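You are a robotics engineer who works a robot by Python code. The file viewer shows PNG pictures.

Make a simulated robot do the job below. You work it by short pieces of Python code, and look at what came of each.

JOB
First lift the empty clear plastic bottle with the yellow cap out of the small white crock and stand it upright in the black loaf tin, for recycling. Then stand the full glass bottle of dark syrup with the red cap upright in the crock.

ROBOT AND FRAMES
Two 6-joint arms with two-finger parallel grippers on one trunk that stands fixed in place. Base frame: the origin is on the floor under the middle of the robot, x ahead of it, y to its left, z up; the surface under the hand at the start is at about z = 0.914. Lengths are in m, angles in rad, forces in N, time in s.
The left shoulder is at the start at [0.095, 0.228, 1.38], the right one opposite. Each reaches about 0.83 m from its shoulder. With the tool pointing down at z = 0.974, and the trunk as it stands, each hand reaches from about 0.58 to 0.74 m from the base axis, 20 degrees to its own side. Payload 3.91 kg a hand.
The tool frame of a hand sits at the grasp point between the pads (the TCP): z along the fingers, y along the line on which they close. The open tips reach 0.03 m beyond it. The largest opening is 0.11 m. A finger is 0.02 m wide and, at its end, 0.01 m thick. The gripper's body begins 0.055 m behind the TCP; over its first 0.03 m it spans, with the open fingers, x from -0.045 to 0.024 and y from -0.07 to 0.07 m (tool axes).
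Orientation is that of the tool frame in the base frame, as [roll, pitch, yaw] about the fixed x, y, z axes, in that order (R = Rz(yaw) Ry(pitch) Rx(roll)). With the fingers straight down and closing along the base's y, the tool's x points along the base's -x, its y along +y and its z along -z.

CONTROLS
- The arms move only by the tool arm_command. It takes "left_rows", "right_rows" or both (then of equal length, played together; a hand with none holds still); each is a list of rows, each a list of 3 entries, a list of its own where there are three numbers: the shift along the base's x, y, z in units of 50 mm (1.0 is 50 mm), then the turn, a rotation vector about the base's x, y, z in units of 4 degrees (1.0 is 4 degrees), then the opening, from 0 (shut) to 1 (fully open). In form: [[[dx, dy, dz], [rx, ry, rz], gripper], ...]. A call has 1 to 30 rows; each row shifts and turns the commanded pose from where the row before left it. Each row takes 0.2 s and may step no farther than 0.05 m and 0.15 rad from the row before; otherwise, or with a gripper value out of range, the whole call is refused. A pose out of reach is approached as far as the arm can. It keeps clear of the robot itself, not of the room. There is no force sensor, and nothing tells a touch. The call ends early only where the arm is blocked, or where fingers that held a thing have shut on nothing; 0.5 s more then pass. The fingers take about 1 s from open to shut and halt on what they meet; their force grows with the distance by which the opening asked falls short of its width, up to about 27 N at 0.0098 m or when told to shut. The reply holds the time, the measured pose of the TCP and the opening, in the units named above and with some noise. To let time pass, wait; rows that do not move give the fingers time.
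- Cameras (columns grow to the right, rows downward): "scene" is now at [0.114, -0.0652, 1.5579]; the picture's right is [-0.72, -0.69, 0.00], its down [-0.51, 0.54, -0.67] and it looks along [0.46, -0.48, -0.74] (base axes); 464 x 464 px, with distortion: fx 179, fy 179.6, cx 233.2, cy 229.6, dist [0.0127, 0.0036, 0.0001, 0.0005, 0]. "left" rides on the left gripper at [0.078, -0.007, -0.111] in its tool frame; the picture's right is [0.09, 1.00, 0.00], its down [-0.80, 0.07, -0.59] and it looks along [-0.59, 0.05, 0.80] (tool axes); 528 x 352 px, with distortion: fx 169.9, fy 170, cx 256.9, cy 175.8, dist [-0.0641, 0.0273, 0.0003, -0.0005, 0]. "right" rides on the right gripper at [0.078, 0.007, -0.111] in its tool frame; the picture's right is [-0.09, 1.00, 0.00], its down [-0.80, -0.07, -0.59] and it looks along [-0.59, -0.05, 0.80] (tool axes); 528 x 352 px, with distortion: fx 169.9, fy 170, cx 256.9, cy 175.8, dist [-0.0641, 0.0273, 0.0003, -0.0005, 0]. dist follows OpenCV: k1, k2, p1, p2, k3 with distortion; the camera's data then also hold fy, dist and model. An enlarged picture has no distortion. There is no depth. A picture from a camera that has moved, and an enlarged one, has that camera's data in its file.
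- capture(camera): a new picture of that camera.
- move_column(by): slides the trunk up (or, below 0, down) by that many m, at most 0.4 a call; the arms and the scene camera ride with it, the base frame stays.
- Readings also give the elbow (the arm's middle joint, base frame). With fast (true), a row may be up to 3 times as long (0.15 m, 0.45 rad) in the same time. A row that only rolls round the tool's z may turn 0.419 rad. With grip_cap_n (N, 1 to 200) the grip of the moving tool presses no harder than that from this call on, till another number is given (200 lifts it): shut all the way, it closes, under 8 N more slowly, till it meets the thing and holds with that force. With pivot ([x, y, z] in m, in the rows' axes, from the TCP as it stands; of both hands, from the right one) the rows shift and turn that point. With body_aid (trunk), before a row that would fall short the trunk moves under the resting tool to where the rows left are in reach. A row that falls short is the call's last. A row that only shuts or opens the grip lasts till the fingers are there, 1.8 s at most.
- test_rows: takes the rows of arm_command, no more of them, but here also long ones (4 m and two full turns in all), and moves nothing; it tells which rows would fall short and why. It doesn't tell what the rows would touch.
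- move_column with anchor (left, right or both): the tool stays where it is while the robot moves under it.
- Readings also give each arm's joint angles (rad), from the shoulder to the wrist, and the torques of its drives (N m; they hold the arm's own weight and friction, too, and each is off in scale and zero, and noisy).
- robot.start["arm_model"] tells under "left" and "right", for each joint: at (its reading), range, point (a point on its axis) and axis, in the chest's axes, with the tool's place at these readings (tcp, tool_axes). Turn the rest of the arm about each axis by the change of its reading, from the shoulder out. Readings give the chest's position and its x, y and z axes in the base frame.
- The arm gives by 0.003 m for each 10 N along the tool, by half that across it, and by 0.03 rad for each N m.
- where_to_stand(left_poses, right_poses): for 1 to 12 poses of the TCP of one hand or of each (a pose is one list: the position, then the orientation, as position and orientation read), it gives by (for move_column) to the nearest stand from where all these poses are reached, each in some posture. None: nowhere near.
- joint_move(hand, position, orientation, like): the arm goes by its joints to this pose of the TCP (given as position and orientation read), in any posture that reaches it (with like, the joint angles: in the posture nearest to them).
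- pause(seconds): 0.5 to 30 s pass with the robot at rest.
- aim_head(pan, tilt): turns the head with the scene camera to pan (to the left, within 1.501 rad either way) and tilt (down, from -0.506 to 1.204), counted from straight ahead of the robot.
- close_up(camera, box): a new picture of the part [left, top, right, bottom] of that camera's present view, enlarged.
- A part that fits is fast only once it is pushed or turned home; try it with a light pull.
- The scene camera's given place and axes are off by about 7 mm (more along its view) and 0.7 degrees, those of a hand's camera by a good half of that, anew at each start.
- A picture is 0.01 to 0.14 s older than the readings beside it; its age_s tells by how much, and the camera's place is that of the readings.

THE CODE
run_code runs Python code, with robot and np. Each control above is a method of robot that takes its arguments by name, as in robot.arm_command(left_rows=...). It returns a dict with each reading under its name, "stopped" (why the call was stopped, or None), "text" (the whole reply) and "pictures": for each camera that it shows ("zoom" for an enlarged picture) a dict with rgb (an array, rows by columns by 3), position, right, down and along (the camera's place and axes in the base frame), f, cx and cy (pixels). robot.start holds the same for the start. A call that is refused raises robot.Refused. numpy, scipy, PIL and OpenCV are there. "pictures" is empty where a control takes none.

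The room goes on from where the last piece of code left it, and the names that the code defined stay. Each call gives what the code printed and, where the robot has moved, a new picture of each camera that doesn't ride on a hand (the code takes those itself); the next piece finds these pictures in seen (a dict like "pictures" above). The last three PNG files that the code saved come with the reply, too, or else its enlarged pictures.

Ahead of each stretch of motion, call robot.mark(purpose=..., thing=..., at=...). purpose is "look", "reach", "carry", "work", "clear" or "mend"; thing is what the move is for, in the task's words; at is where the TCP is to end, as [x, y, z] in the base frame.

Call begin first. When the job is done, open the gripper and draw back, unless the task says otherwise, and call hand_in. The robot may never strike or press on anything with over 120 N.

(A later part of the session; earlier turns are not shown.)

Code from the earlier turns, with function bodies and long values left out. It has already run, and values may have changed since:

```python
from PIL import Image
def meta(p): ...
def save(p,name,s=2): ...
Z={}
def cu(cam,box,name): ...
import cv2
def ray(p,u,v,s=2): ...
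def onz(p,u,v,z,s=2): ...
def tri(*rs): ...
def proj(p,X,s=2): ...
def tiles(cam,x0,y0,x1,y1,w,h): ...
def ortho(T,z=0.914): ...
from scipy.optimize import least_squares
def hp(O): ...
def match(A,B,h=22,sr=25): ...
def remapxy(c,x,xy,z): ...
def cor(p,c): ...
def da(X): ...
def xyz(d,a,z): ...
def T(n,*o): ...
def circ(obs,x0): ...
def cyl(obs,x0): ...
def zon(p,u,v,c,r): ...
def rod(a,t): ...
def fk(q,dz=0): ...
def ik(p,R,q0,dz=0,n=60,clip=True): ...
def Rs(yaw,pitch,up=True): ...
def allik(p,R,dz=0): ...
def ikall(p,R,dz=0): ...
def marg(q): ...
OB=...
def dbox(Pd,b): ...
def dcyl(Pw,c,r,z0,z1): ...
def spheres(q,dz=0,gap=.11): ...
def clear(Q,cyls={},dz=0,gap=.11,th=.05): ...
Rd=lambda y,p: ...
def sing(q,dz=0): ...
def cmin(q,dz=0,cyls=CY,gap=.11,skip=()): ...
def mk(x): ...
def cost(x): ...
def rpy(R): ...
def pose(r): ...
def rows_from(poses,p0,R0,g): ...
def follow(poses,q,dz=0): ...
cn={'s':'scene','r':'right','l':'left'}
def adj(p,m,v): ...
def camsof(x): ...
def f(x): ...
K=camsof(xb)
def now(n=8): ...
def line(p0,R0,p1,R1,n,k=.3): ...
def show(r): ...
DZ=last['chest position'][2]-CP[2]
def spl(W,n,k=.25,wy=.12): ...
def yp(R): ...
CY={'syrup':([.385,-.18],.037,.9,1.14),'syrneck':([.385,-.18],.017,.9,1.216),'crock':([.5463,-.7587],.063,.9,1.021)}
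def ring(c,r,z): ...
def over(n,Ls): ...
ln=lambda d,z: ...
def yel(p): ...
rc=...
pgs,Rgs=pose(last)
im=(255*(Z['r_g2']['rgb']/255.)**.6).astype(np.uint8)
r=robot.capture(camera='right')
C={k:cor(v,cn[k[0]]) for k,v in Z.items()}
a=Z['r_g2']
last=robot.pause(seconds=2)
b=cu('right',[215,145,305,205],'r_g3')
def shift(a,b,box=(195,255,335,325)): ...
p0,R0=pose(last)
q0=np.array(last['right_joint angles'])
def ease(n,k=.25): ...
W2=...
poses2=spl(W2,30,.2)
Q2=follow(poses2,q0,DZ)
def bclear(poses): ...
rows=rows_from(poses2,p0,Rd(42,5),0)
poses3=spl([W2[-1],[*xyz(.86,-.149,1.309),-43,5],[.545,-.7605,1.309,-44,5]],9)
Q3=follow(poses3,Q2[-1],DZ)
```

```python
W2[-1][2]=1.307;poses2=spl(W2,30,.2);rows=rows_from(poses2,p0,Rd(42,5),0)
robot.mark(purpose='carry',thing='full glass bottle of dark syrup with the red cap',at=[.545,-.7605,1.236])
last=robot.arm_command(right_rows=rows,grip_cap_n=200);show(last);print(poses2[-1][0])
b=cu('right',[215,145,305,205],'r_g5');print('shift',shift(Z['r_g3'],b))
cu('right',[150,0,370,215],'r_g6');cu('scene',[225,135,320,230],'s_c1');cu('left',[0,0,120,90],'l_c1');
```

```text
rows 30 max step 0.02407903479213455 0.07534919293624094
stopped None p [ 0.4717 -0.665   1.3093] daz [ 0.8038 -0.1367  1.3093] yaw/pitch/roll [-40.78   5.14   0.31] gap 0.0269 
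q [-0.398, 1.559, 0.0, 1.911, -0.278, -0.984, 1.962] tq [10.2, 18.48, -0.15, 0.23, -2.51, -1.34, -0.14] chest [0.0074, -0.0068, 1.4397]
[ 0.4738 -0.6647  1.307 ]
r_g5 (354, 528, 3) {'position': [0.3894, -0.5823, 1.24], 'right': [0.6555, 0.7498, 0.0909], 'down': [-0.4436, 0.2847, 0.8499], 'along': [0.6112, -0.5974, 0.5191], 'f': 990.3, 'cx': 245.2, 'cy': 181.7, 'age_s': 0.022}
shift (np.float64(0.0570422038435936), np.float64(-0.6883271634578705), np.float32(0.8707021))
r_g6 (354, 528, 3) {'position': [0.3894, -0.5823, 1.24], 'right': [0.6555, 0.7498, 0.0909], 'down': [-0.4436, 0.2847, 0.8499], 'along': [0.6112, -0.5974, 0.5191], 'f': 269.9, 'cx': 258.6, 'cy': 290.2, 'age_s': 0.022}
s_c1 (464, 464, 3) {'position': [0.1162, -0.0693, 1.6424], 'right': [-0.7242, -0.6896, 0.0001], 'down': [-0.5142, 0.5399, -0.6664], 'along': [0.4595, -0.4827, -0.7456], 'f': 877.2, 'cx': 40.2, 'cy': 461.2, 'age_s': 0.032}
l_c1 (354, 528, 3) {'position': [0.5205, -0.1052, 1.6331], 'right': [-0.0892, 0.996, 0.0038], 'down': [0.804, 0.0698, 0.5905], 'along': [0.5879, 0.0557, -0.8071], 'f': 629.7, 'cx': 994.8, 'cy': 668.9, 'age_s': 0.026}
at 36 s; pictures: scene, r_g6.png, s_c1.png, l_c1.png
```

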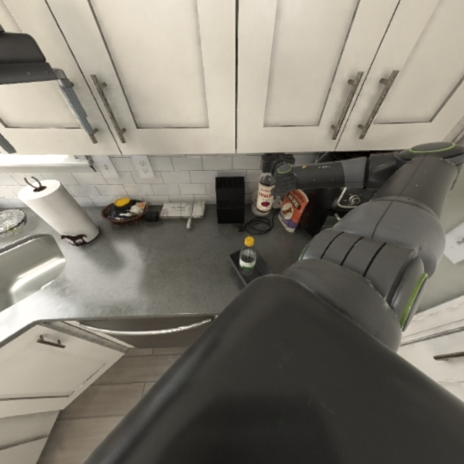

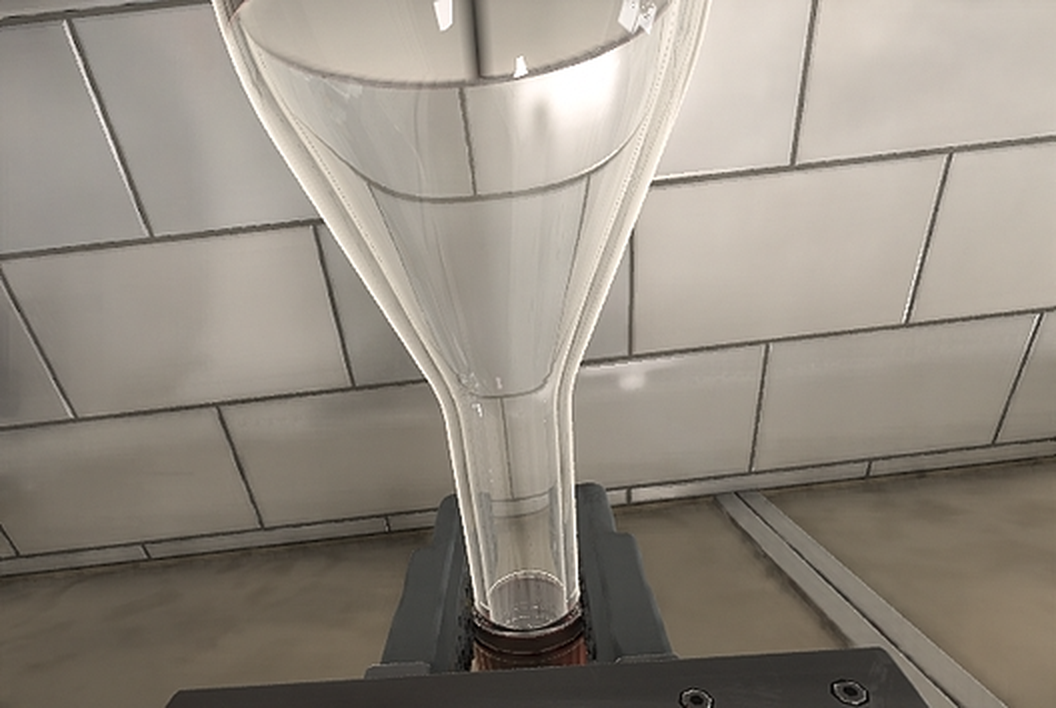

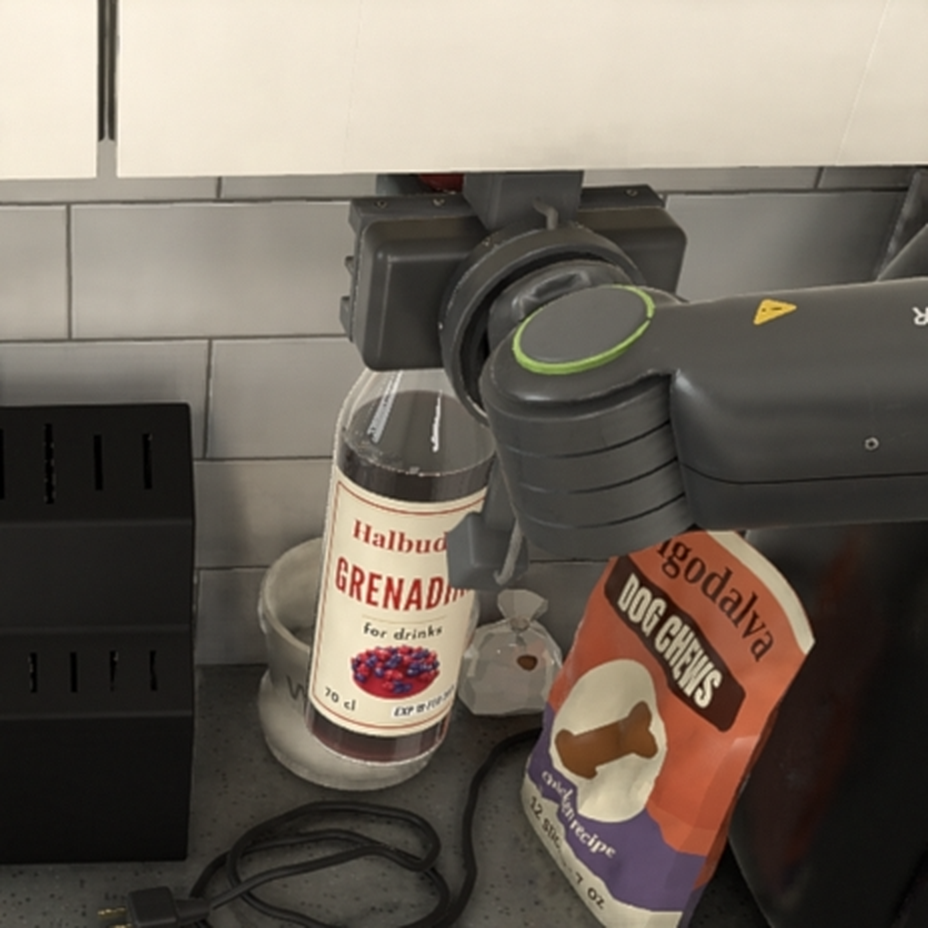

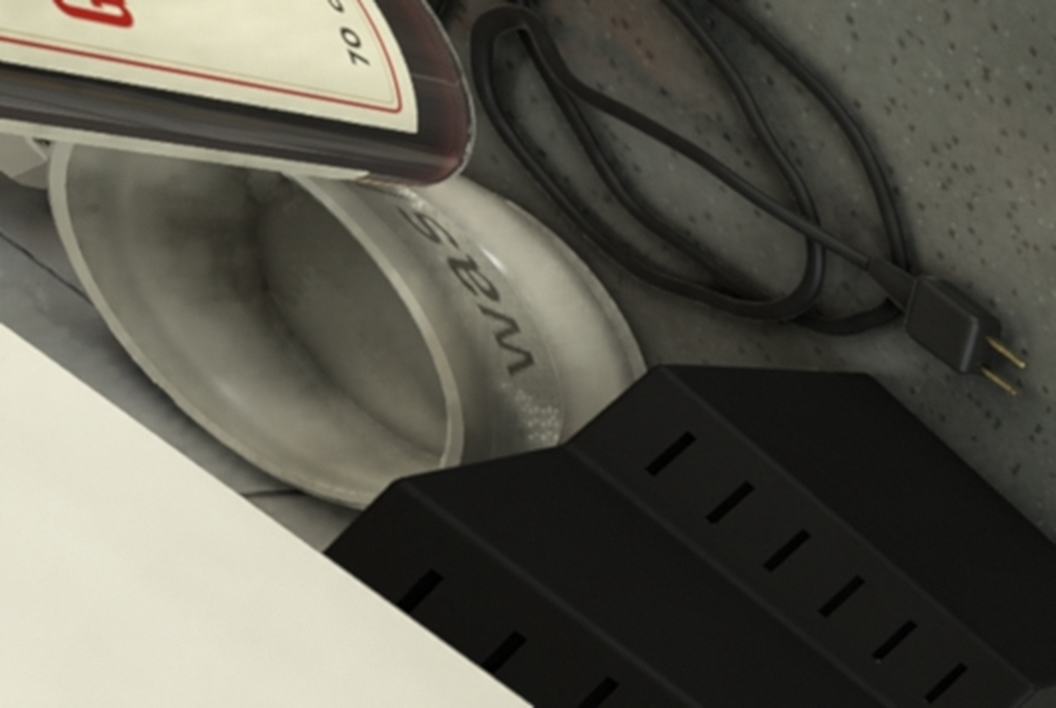

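```python
C={k:cor(v,cn[k[0]]) for k,v in Z.items()}
p0,R0=pose(last);q0=np.array(last['right_joint angles'])
print('check',proj(C['s_c1'],[[.484,-.8445,.9552],[.5481,-.6094,.9172]]),proj(C['l_c1'],[[.5481,-.6094,.9172]]))
bb=cyl([(C['s_c1'],[(307,720),(314,640),(446,735),(466,650)]),(C['l_c1'],[(300,172),(380,183)])],[*p0[:2],.0365])
bt=cyl([(C['s_c1'],[(333,470),(326,530),(473,620)]),(C['l_c1'],[(10,133),(100,145)])],[*p0[:2],.0365])
circ([(C['s_c1'],[(312,738),(335,756),(375,765),(415,762),(440,746)]),(C['l_c1'],[(430,3),(462,65),(476,125),(463,170),(425,186)])],[*p0[:2],1.04,.036])
print('base z',zon(C['s_c1'],375,765,bb[:2],.035))
T('label corner',(C['s_c1'],310,700),(C['l_c1'],417,132))
rimo=circ([(C['s_c1'],[(257,600),(275,562),(320,538)]),(C['l_c1'],[(48,185),(90,300),(200,425),(340,503),(463,420)])],[.546,-.758,1.02,.06])
w=p0-.19*R0[:,2];ax=fk(q0,DZ)[3][5];ax=ax*np.sign(ax[2])
X,e=tri(ray(C['s_c1'],583,326),(w,ax));print('wrist disc',(X-w)@ax,e,da(X),da(w))
E=[(K['s_wide'],[(30,348),(380,345),(600,342),(900,339)]),(C['r_cab'],[(5,199),(470,358),(870,494)]),(C['r_under'],[(3,667),(385,490),(708,343)]),(C['r_under2'],[(476,410),(900,213)]),(C['s_c1'],[(130,177),(900,167)])]
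def f(x):
    r=[]
    for p,L in E:
        for u_,v in L:
            o,d=ray(p,u_,v);e=np.array([np.cos(x[2]),np.sin(x[2]),0]);n=np.cross(d,e);n/=np.linalg.norm(n);r.append((xyz(x[0],0,x[1])-o)@n)
    return r
s=least_squares(f,[.68,1.37,np.pi/4]);print('cab',s.x,s.fun)
```

```text
check [[528.6278 661.4065]
 [185.7799 858.7047]] [[872.6925 373.637 ]]
cyl [ 0.4683 -0.6586  0.0358] [ 0.7968 -0.1346  0.    ] [-0.0006  0.0006 -0.0007  0.0007  0.0001 -0.0001]
cyl [ 0.4681 -0.6583  0.0369] [ 0.7965 -0.1345  0.    ] [ 0.     -0.      0.      0.0001 -0.0001]
circle [ 0.4668 -0.6558  1.0439  0.0364] daz [ 0.7938 -0.1337  1.0439] rms 0.0010000150116580135
base z 1.0398800565817718
label corner [ 0.49   -0.6299  1.0593] daz [ 0.7919 -0.0989  1.0593] [0.0018 0.0018]
circle [ 0.5458 -0.7604  1.0176  0.0626] daz [ 0.9236 -0.1517  1.0176] rms 0.0013663027727797935
wrist disc 0.0354184531172227 [0.0016209350426669186, 0.0016209814694080373] [ 0.6168 -0.1356  1.3584] [ 0.615  -0.1506  1.3263]
cab [0.6749 1.3792 0.7811] [-0.0009 -0.0001 -0.0004  0.     -0.      0.      0.0002  0.0004  0.0003
 -0.0003  0.     -0.0001  0.0004  0.0007]
at 36 s; pictures: none, as the robot has not moved
```

```python
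pov=xyz(.928,-.153,1.304)
poses3=spl([[*p0,-41,5],[*xyz(.835,-.146,1.3045),-42.5,5],[*xyz(.87,-.151,1.304),-43.5,5],[*pov,-44,5]],10,.4);Q3=follow(poses3,q0,DZ);print(clear(Q3,{},DZ,gap=.03,th=.07),bclear(poses3))
rows=rows_from(poses3,p0,Rd(-41,5),0)
robot.mark(purpose='carry',thing='full glass bottle of dark syrup with the red cap',at=[*pov[:2].tolist(),1.236])
last=robot.arm_command(right_rows=rows);show(last)
b=cu('right',[215,145,305,205],'r_g7');print('shift',shift(Z['r_g5'],b))
cu('right',[150,0,370,215],'r_g8');cu('scene',[225,150,303,228],'s_c2');cu('left',[0,0,90,75],'l_c2');
```

```text
sing -1.1 marg 0.66 q6 -0.59 dq [0.07 0.04 0.   0.08 0.02 0.05 0.07]
{'cab': (0.009, 'fore', 6), 'wall': (0.033, 'fing', 9), 'fryer': (0.054, 'fore', 8), 'cabh': (0.05, 'fore', 3)} {'cab': (0.037, 0), 'knife': (0.07, 3), 'knife2': (0.059, 0), 'crock': (0.012, 3), 'pouch': (0.066, 6), 'wall': (0.028, 9)}
rows 10 max step 0.017398988749973417 0.01088878057963251
stopped None p [ 0.5493 -0.7649  1.3035] daz [ 0.9293 -0.1525  1.3035] yaw/pitch/roll [-43.76   5.37   0.21] gap 0.0269 
q [0.094, 1.232, 0.0, 1.388, -0.157, -0.625, 1.403] tq [13.32, 24.04, 0.18, 5.22, -1.9, 0.49, -0.08] chest [0.0082, -0.0091, 1.4392]
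r_g7 (354, 528, 3) {'position': [0.468, -0.6785, 1.2358], 'right': [0.6952, 0.7131, 0.0911], 'down': [-0.4239, 0.3042, 0.8531], 'along': [0.5806, -0.6317, 0.5137], 'f': 990.3, 'cx': 245.2, 'cy': 181.7, 'age_s': 0.047}
shift (np.float64(0.009348582476377487), np.float64(0.04754538834095001), np.float32(0.9900898))
r_g8 (354, 528, 3) {'position': [0.468, -0.6785, 1.2358], 'right': [0.6952, 0.7131, 0.0911], 'down': [-0.4239, 0.3042, 0.8531], 'along': [0.5806, -0.6317, 0.5137], 'f': 269.9, 'cx': 258.6, 'cy': 290.2, 'age_s': 0.047}
s_c2 (464, 464, 3) {'position': [0.1174, -0.0703, 1.6422], 'right': [-0.7242, -0.6896, 0.0002], 'down': [-0.5147, 0.5403, -0.6657], 'along': [0.459, -0.4822, -0.7462], 'f': 1067.2, 'cx': 49.0, 'cy': 472.6, 'age_s': 0.023}
l_c2 (354, 528, 3) {'position': [0.5218, -0.1062, 1.6336], 'right': [-0.0871, 0.9962, 0.0044], 'down': [0.8045, 0.0677, 0.5901], 'along': [0.5876, 0.055, -0.8072], 'f': 762.2, 'cx': 1210.3, 'cy': 799.9, 'age_s': 0.017}
at 39 s; pictures: scene, r_g8.png, s_c2.png, l_c2.png
```

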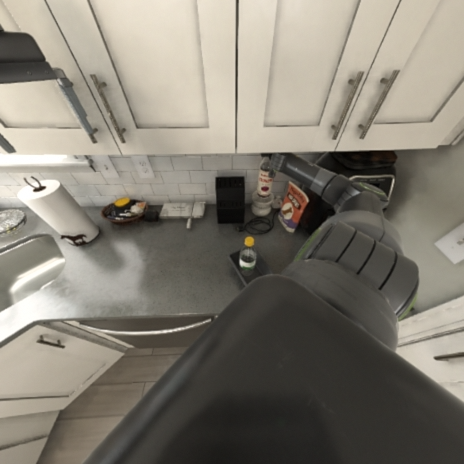

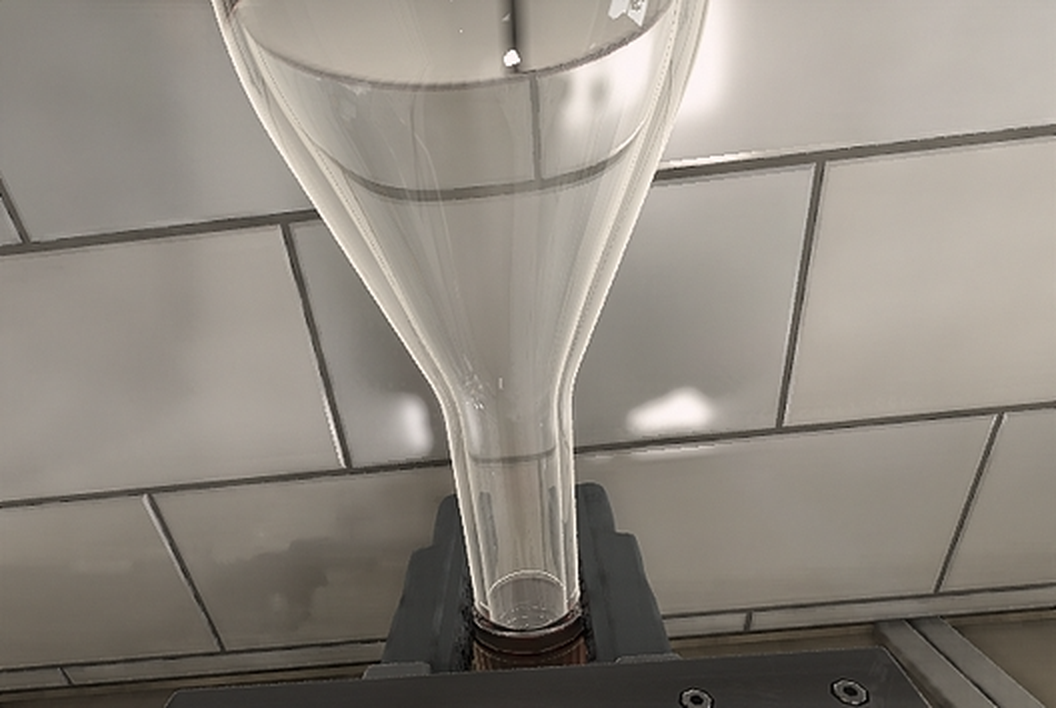

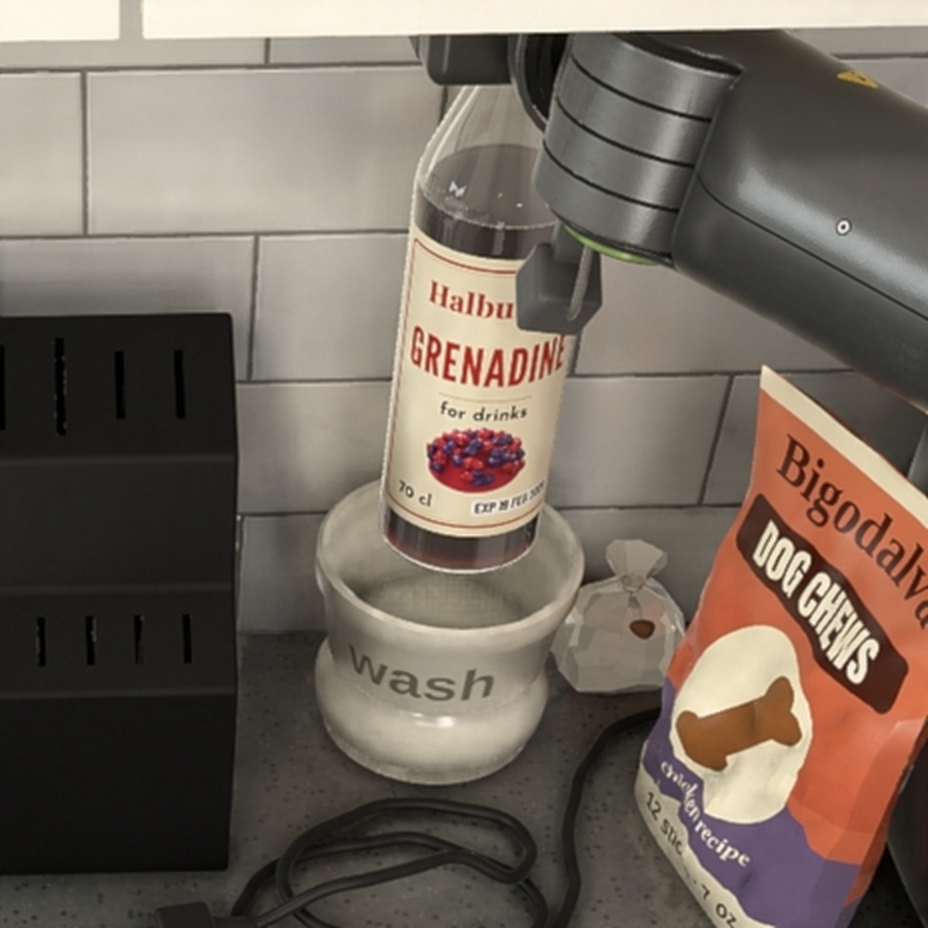

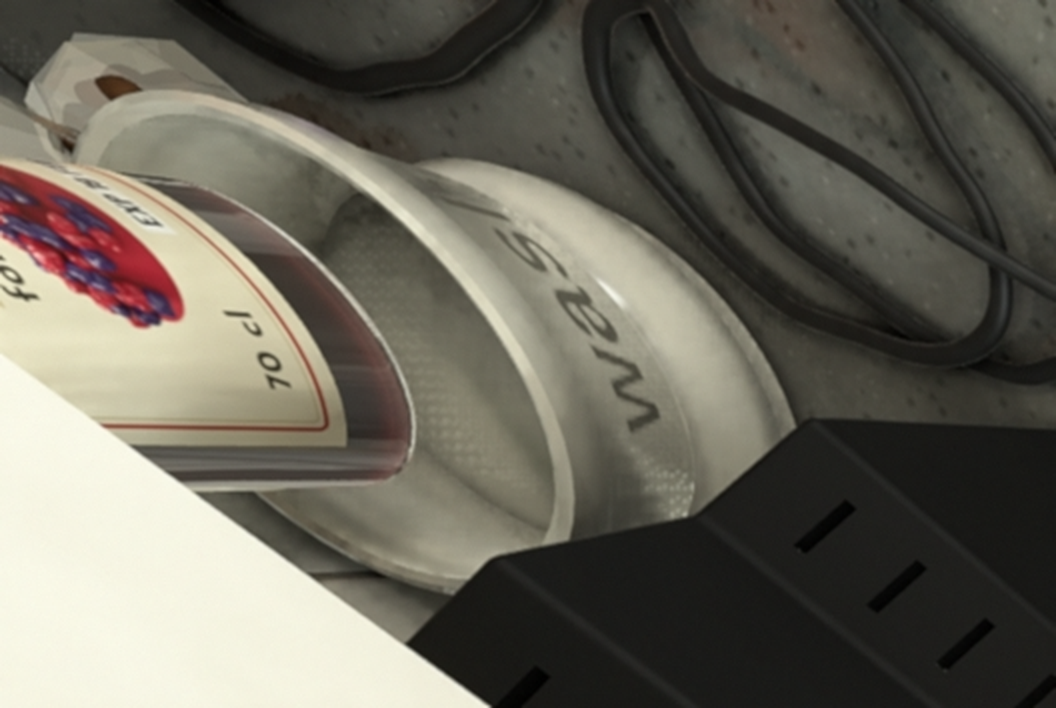

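```python
C={k:cor(v,cn[k[0]]) for k,v in Z.items()}
p0,R0=pose(last);q0=np.array(last['right_joint angles'])
bb=cyl([(C['s_c2'],[(379,520),(390,400),(540,530),(566,380)]),(C['l_c2'],[(200,491),(340,486),(40,162),(160,177)])],[*p0[:2],.0365])
cc=cyl([(C['s_c2'],[(315,548),(585,568)]),(C['l_c2'],[(165,89),(475,594)])],[.546,-.758,.06])
rimo=circ([(C['s_c2'],[(315,548),(335,503),(375,481),(560,517),(585,568)]),(C['l_c2'],[(76,140),(110,98),(165,89),(575,485),(420,587),(300,527)])],[.546,-.758,1.02,.06])
bs=circ([(C['s_c2'],[(383,540),(410,563),(460,574),(505,566),(533,546)]),(C['l_c2'],[(200,185),(290,237),(370,322),(414,410),(405,467)])],[*p0[:2],1.04,.036])
print('base z',zon(C['s_c2'],460,574,bb[:2],.035))
```

```text
cyl [ 0.5413 -0.7535  0.036 ] [ 0.9156 -0.1501  0.    ] [-0.0003  0.0008  0.0005 -0.0001  0.0004 -0.0009 -0.0004 -0.    ]
cyl [ 0.5453 -0.756   0.0611] [ 0.9201 -0.149   0.    ] [ 0.0008  0.0007 -0.0007 -0.0007]
circle [ 0.5452 -0.7563  1.0209  0.0614] daz [ 0.9203 -0.1492  1.0209] rms 0.001314788870757963
circle [ 0.5413 -0.7545  1.0376  0.035 ] daz [ 0.9163 -0.1508  1.0376] rms 0.0016528822482855057
base z 1.0372838061641443
at 39 s; pictures: none, as the robot has not moved
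```

```python
pd=p0+xyz(0,.001,-.070)
poses=spl([[*p0,-44,5],[*(p0+xyz(0,.001,-.03)),-44,4.1],[*pd,-44,4.1]],10,.45)
robot.mark(purpose='carry',thing='full glass bottle of dark syrup with the red cap',at=pd.tolist())
last=robot.arm_command(right_rows=rows_from(poses,p0,Rd(-44,5),0));show(last)
b=cu('right',[215,145,305,205],'r_g9');print('shift',shift(Z['r_g7'],b))
cu('right',[150,0,370,215],'r_g10');cu('scene',[225,150,303,228],'s_c3');cu('left',[0,0,90,75],'l_c3');
```

```text
rows 10 max step 0.010071135508651796 0.00524186748886089
stopped None p [ 0.5481 -0.7621  1.2378] daz [ 0.9265 -0.1513  1.2378] yaw/pitch/roll [-43.6    4.17   0.14] gap 0.0269 
q [0.112, 1.072, 0.0, 1.267, -0.443, -0.525, 1.538] tq [12.05, 19.99, 0.04, 5.42, -0.96, 0.15, -0.19] chest [0.0062, -0.0061, 1.4387]
r_g9 (354, 528, 3) {'position': [0.4701, -0.6774, 1.1656], 'right': [0.6933, 0.715, 0.091], 'down': [-0.4374, 0.3171, 0.8415], 'along': [0.5728, -0.6232, 0.5325], 'f': 990.3, 'cx': 245.2, 'cy': 181.7, 'age_s': 0.039}
shift (np.float64(0.07039517909288406), np.float64(0.011334976181387901), np.float32(0.99289274))
r_g10 (354, 528, 3) {'position': [0.4701, -0.6774, 1.1656], 'right': [0.6933, 0.715, 0.091], 'down': [-0.4374, 0.3171, 0.8415], 'along': [0.5728, -0.6232, 0.5325], 'f': 269.9, 'cx': 258.6, 'cy': 290.2, 'age_s': 0.039}
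s_c3 (464, 464, 3) {'position': [0.1157, -0.0682, 1.6426], 'right': [-0.7242, -0.6896, 0.0004], 'down': [-0.514, 0.5395, -0.667], 'along': [0.4597, -0.4832, -0.7451], 'f': 1067.2, 'cx': 49.0, 'cy': 472.6, 'age_s': 0.049}
l_c3 (354, 528, 3) {'position': [0.5217, -0.1035, 1.6344], 'right': [-0.0883, 0.9961, 0.0039], 'down': [0.804, 0.069, 0.5906], 'along': [0.5881, 0.0552, -0.807], 'f': 762.2, 'cx': 1210.3, 'cy': 799.9, 'age_s': 0.042}
at 41 s; pictures: scene, r_g10.png, s_c3.png, l_c3.png
```

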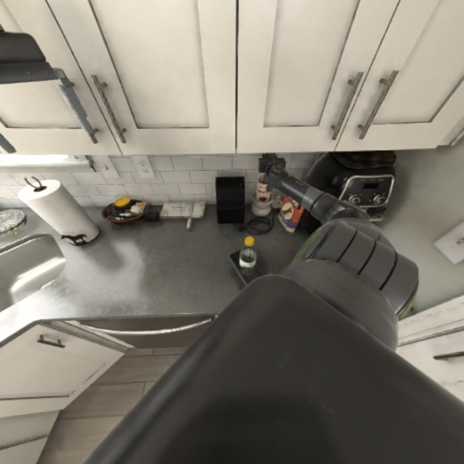

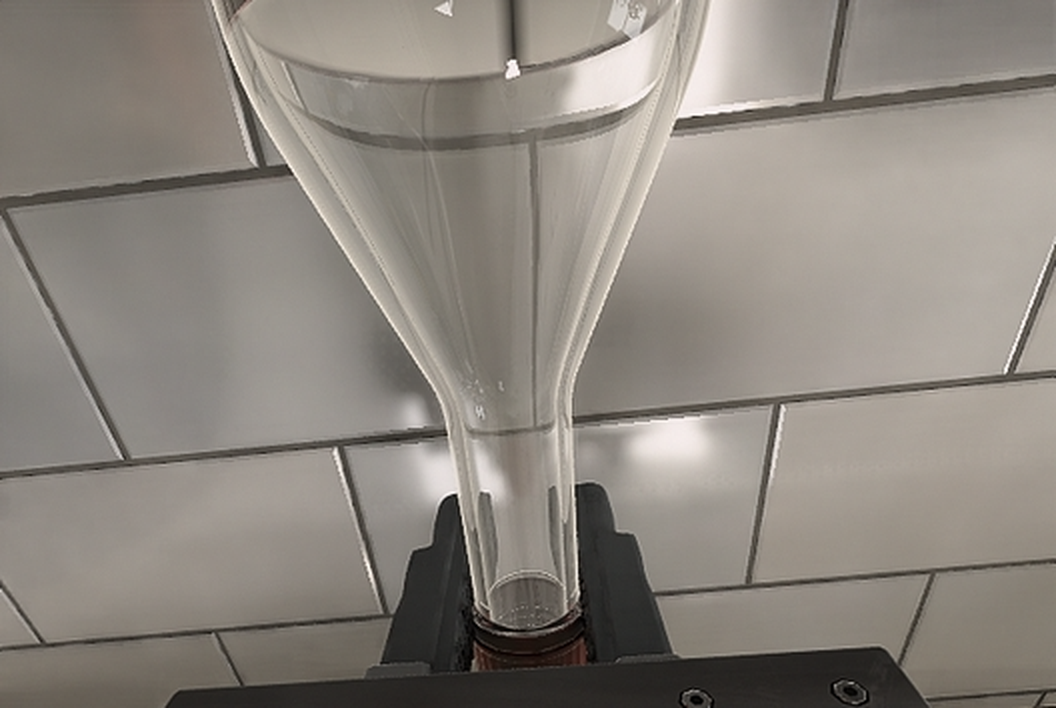

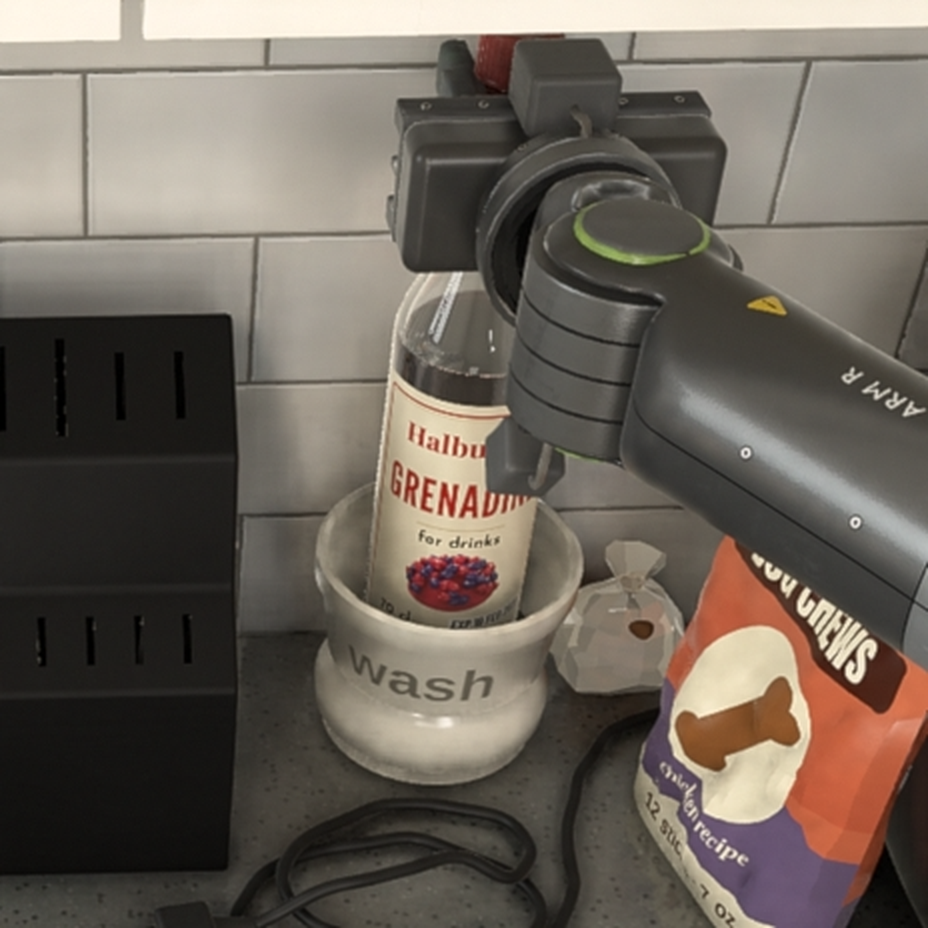

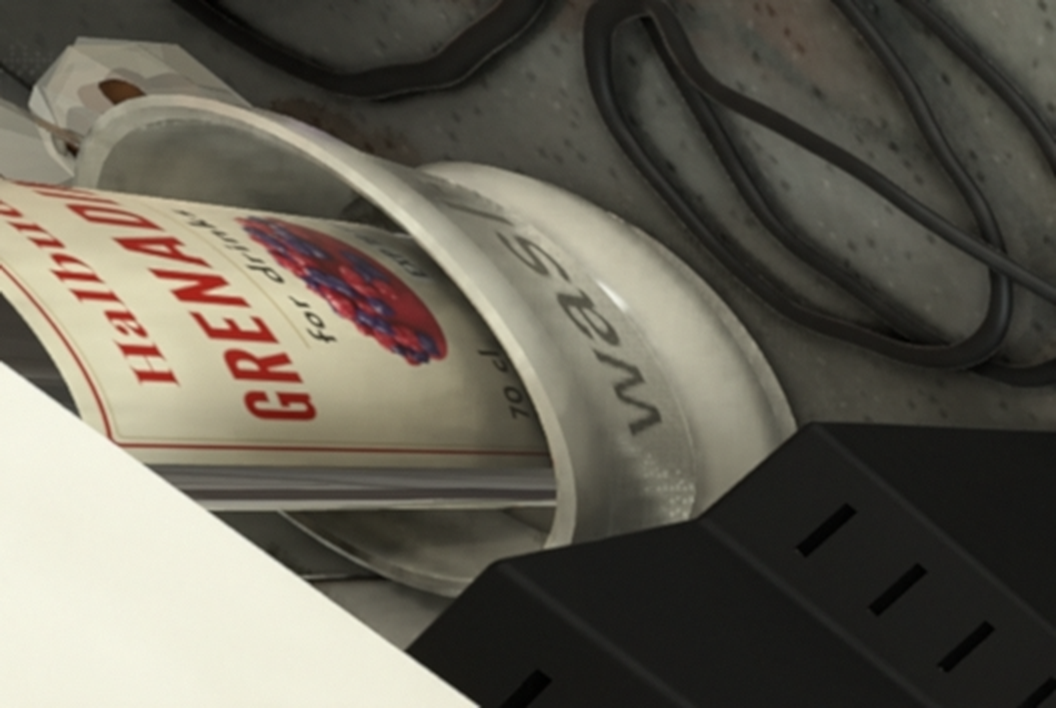

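```python
p0,R0=pose(last)
robot.mark(purpose='clear',thing='full glass bottle of dark syrup with the red cap',at=xyz(.77,-.154,1.23).tolist())
last=robot.arm_command(right_rows=[[[0,0,-.05],[0,0,0],0],[[0,0,0],[0,0,0],.7]]);show(last)
cu('right',[150,0,370,215],'r_g11');cu('scene',[225,150,303,228],'s_c4');
```

```text
stopped None p [ 0.5492 -0.7622  1.2312] daz [ 0.9273 -0.1506  1.2312] yaw/pitch/roll [-43.71   4.34   0.18] gap 0.0768 
q [0.12, 1.061, 0.0, 1.246, -0.456, -0.508, 1.541] tq [8.58, 16.14, -0.11, 3.61, -0.41, 0.05, -0.16] chest [0.0049, -0.0041, 1.4401]
r_g11 (354, 528, 3) {'position': [0.4702, -0.6776, 1.1619], 'right': [0.6922, 0.7157, 0.092], 'down': [-0.4365, 0.3138, 0.8432], 'along': [0.5747, -0.6239, 0.5297], 'f': 269.9, 'cx': 258.6, 'cy': 290.2, 'age_s': 0.015}
s_c4 (464, 464, 3) {'position': [0.1149, -0.0666, 1.6426], 'right': [-0.7242, -0.6896, 0.0007], 'down': [-0.5136, 0.5388, -0.6678], 'along': [0.4601, -0.484, -0.7444], 'f': 1067.2, 'cx': 49.0, 'cy': 472.6, 'age_s': 0.025}
at 43 s; pictures: scene, r_g11.png, s_c4.png
```

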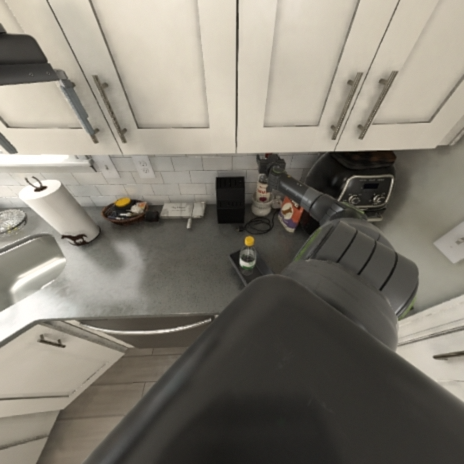

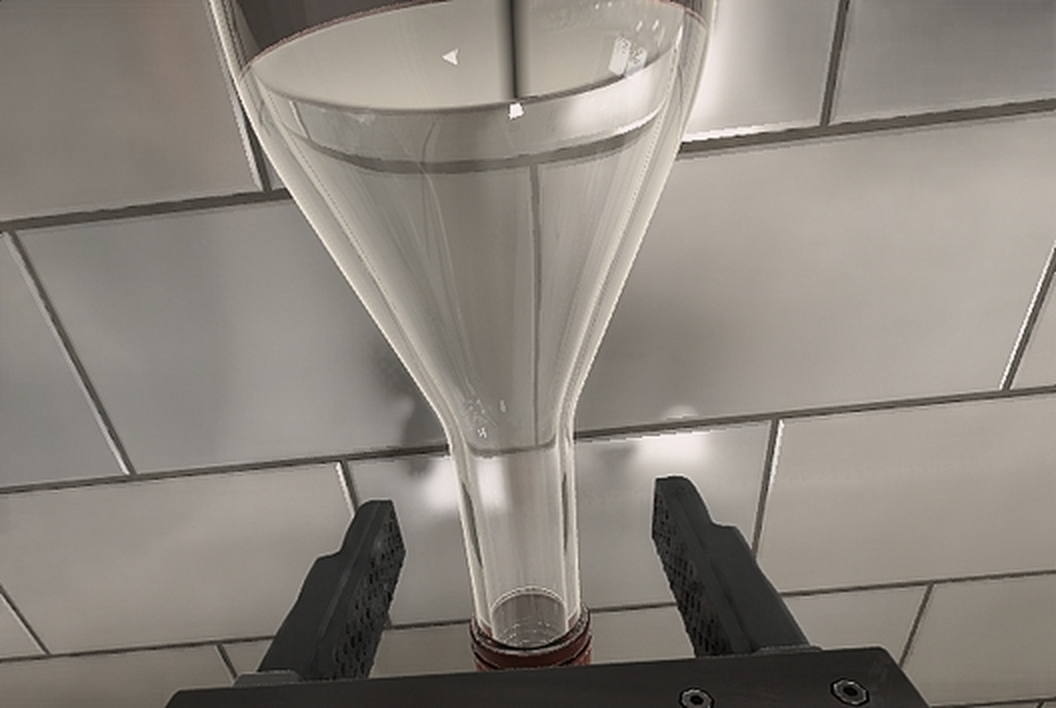

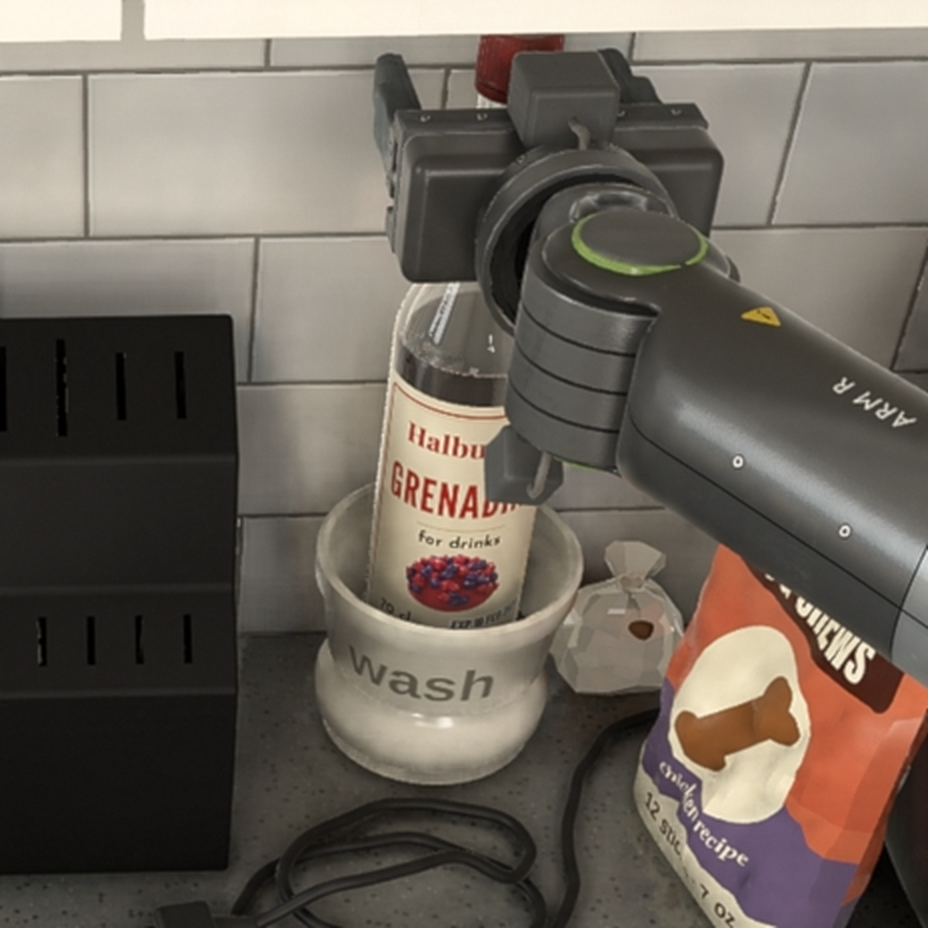

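```python
p0,R0=pose(last);q0=np.array(last['right_joint angles'])
pe=xyz(.765,-.154,1.235)
poses=line(p0,Rd(-44,4.1),pe,Rd(-44,4.1),8,.35);Q=follow(poses,q0,DZ)
c=clear(Q,{k:CY[k] for k in('plastic','pcap','crock')},DZ,gap=.11,th=.09);print(c)
assert min(v[0] for v in c.values())>.025
robot.mark(purpose='clear',thing='full glass bottle of dark syrup with the red cap',at=pe.tolist())
last=robot.arm_command(right_rows=rows_from(poses,p0,Rd(-44,4.1),np.linspace(.74,1,8)));show(last)
cu('right',[130,0,390,215],'r_end');cu('scene',[205,140,345,280],'s_end');cu('scene',[212,220,290,298],'s_end2')
C={k:cor(v,cn[k[0]]) for k,v in Z.items()}
over('s_end2',[np.array([[.3495,-.4013,z] for z in np.linspace(.917,1.132,12)])])
over('r_end',[np.array([[.547,-.76,z] for z in np.linspace(1.08,1.27,12)])])
```

```text
sing -1.69 marg 0.62 q6 -0.52 dq [0.09 0.03 0.   0.12 0.01 0.08 0.05]
{'cab': (0.08, 'fore', 0), 'wall': (0.041, 'fing', 0), 'knife': (0.087, 'body', 0), 'pouch': (0.081, 'cam', 2), 'fryer': (0.071, 'fore', 0)}
rows 8 max step 0.02646474606294438 0.0
stopped None p [ 0.4308 -0.6499  1.2345] daz [ 0.7642 -0.1549  1.2345] yaw/pitch/roll [-43.94   4.28   0.28] gap 0.1099 
q [-0.401, 1.241, 0.0, 1.925, -0.503, -1.016, 1.838] tq [2.83, 14.04, -0.22, 2.7, -0.74, -0.31, -0.11] chest [0.0044, -0.0031, 1.4392]
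r_end (354, 528, 3) {'position': [0.3529, -0.5634, 1.1654], 'right': [0.6973, 0.7105, 0.0943], 'down': [-0.4366, 0.3168, 0.842], 'along': [0.5684, -0.6284, 0.5311], 'f': 269.5, 'cx': 258.3, 'cy': 289.8, 'age_s': 0.025}
s_end (464, 464, 3) {'position': [0.1138, -0.0662, 1.6427], 'right': [-0.7242, -0.6896, 0.0004], 'down': [-0.5132, 0.5386, -0.6683], 'along': [0.4606, -0.4841, -0.7439], 'f': 596.7, 'cx': 93.8, 'cy': 296.6, 'age_s': 0.035}
s_end2 (464, 464, 3) {'position': [0.1138, -0.0662, 1.6427], 'right': [-0.7242, -0.6896, 0.0004], 'down': [-0.5132, 0.5386, -0.6683], 'along': [0.4606, -0.4841, -0.7439], 'f': 1066.1, 'cx': 126.1, 'cy': 57.8, 'age_s': 0.035}
at 45 s; pictures: scene, s_end.png, s_end2.png, r_end.png
```

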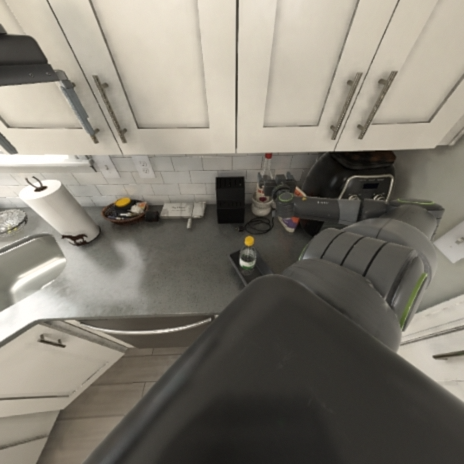

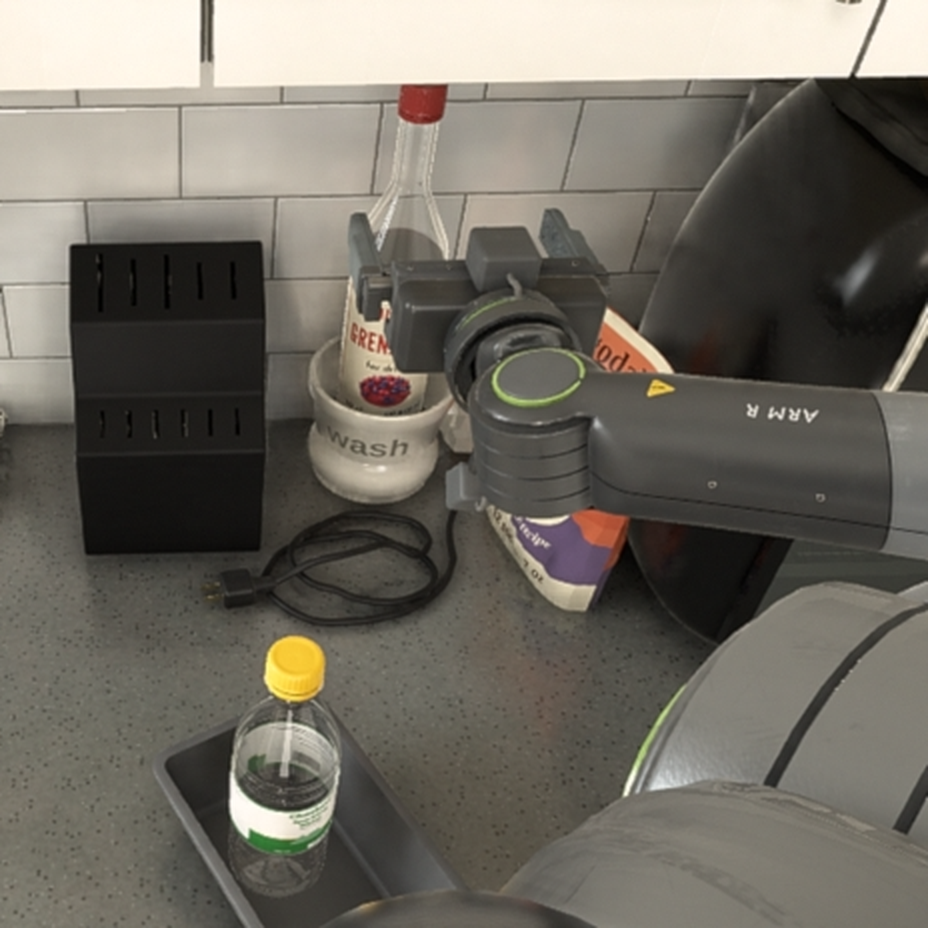

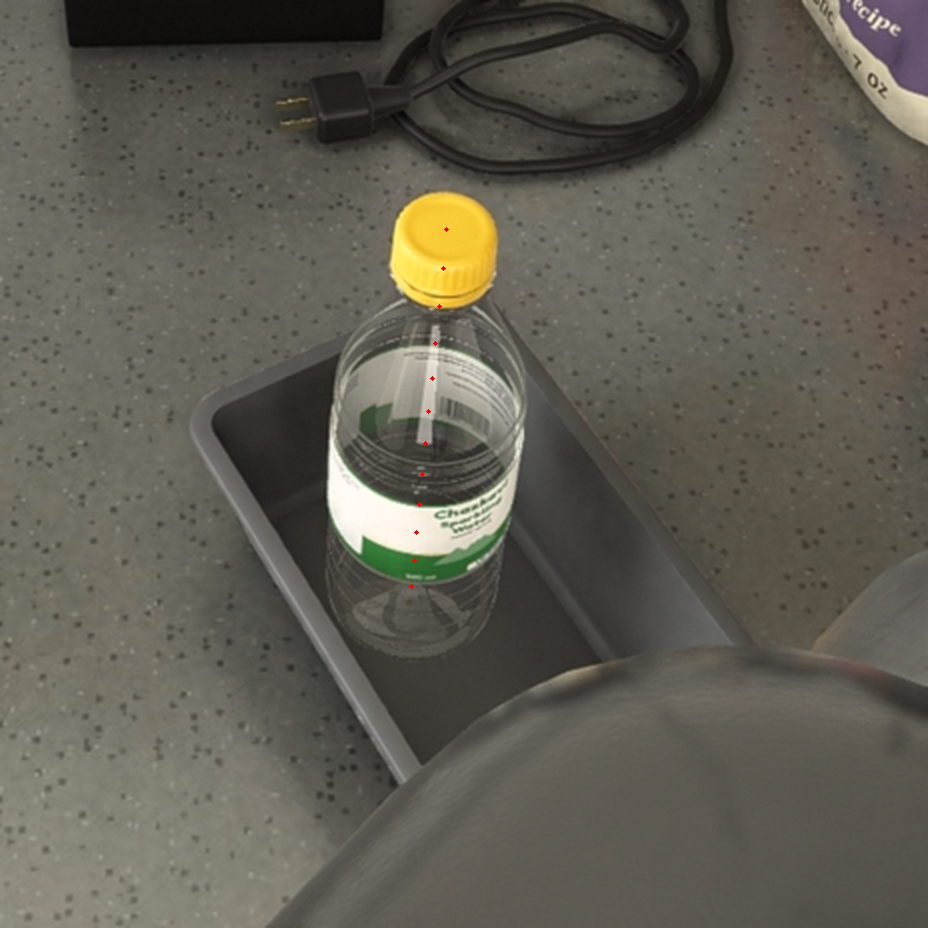

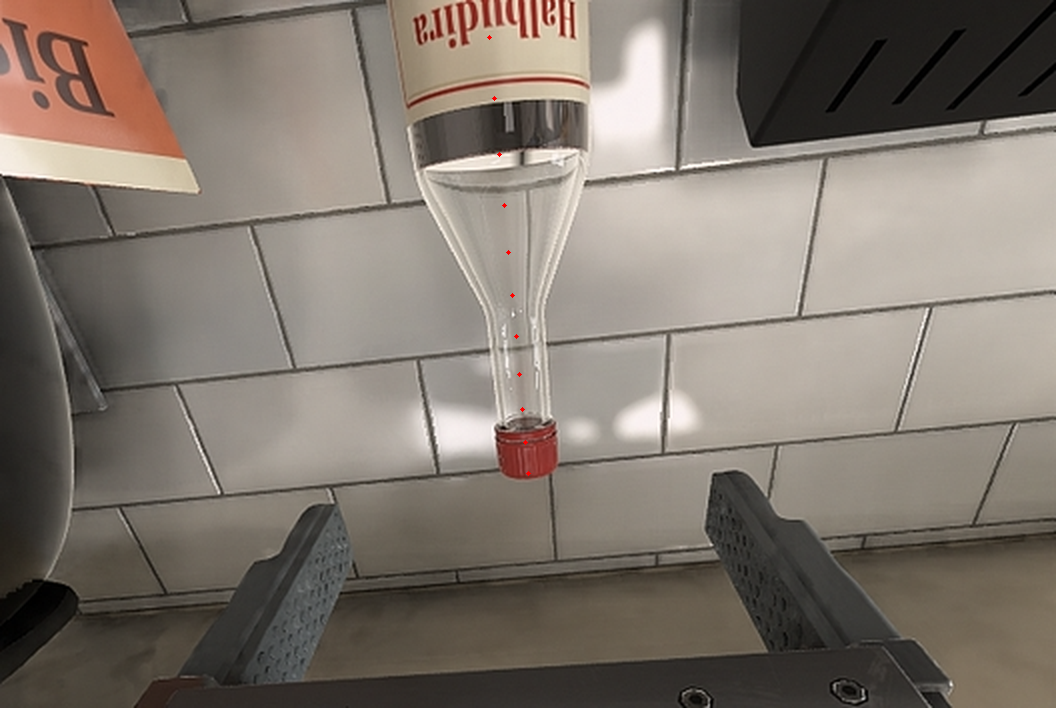

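Request:
hand_in()

```text
Handed in.
```

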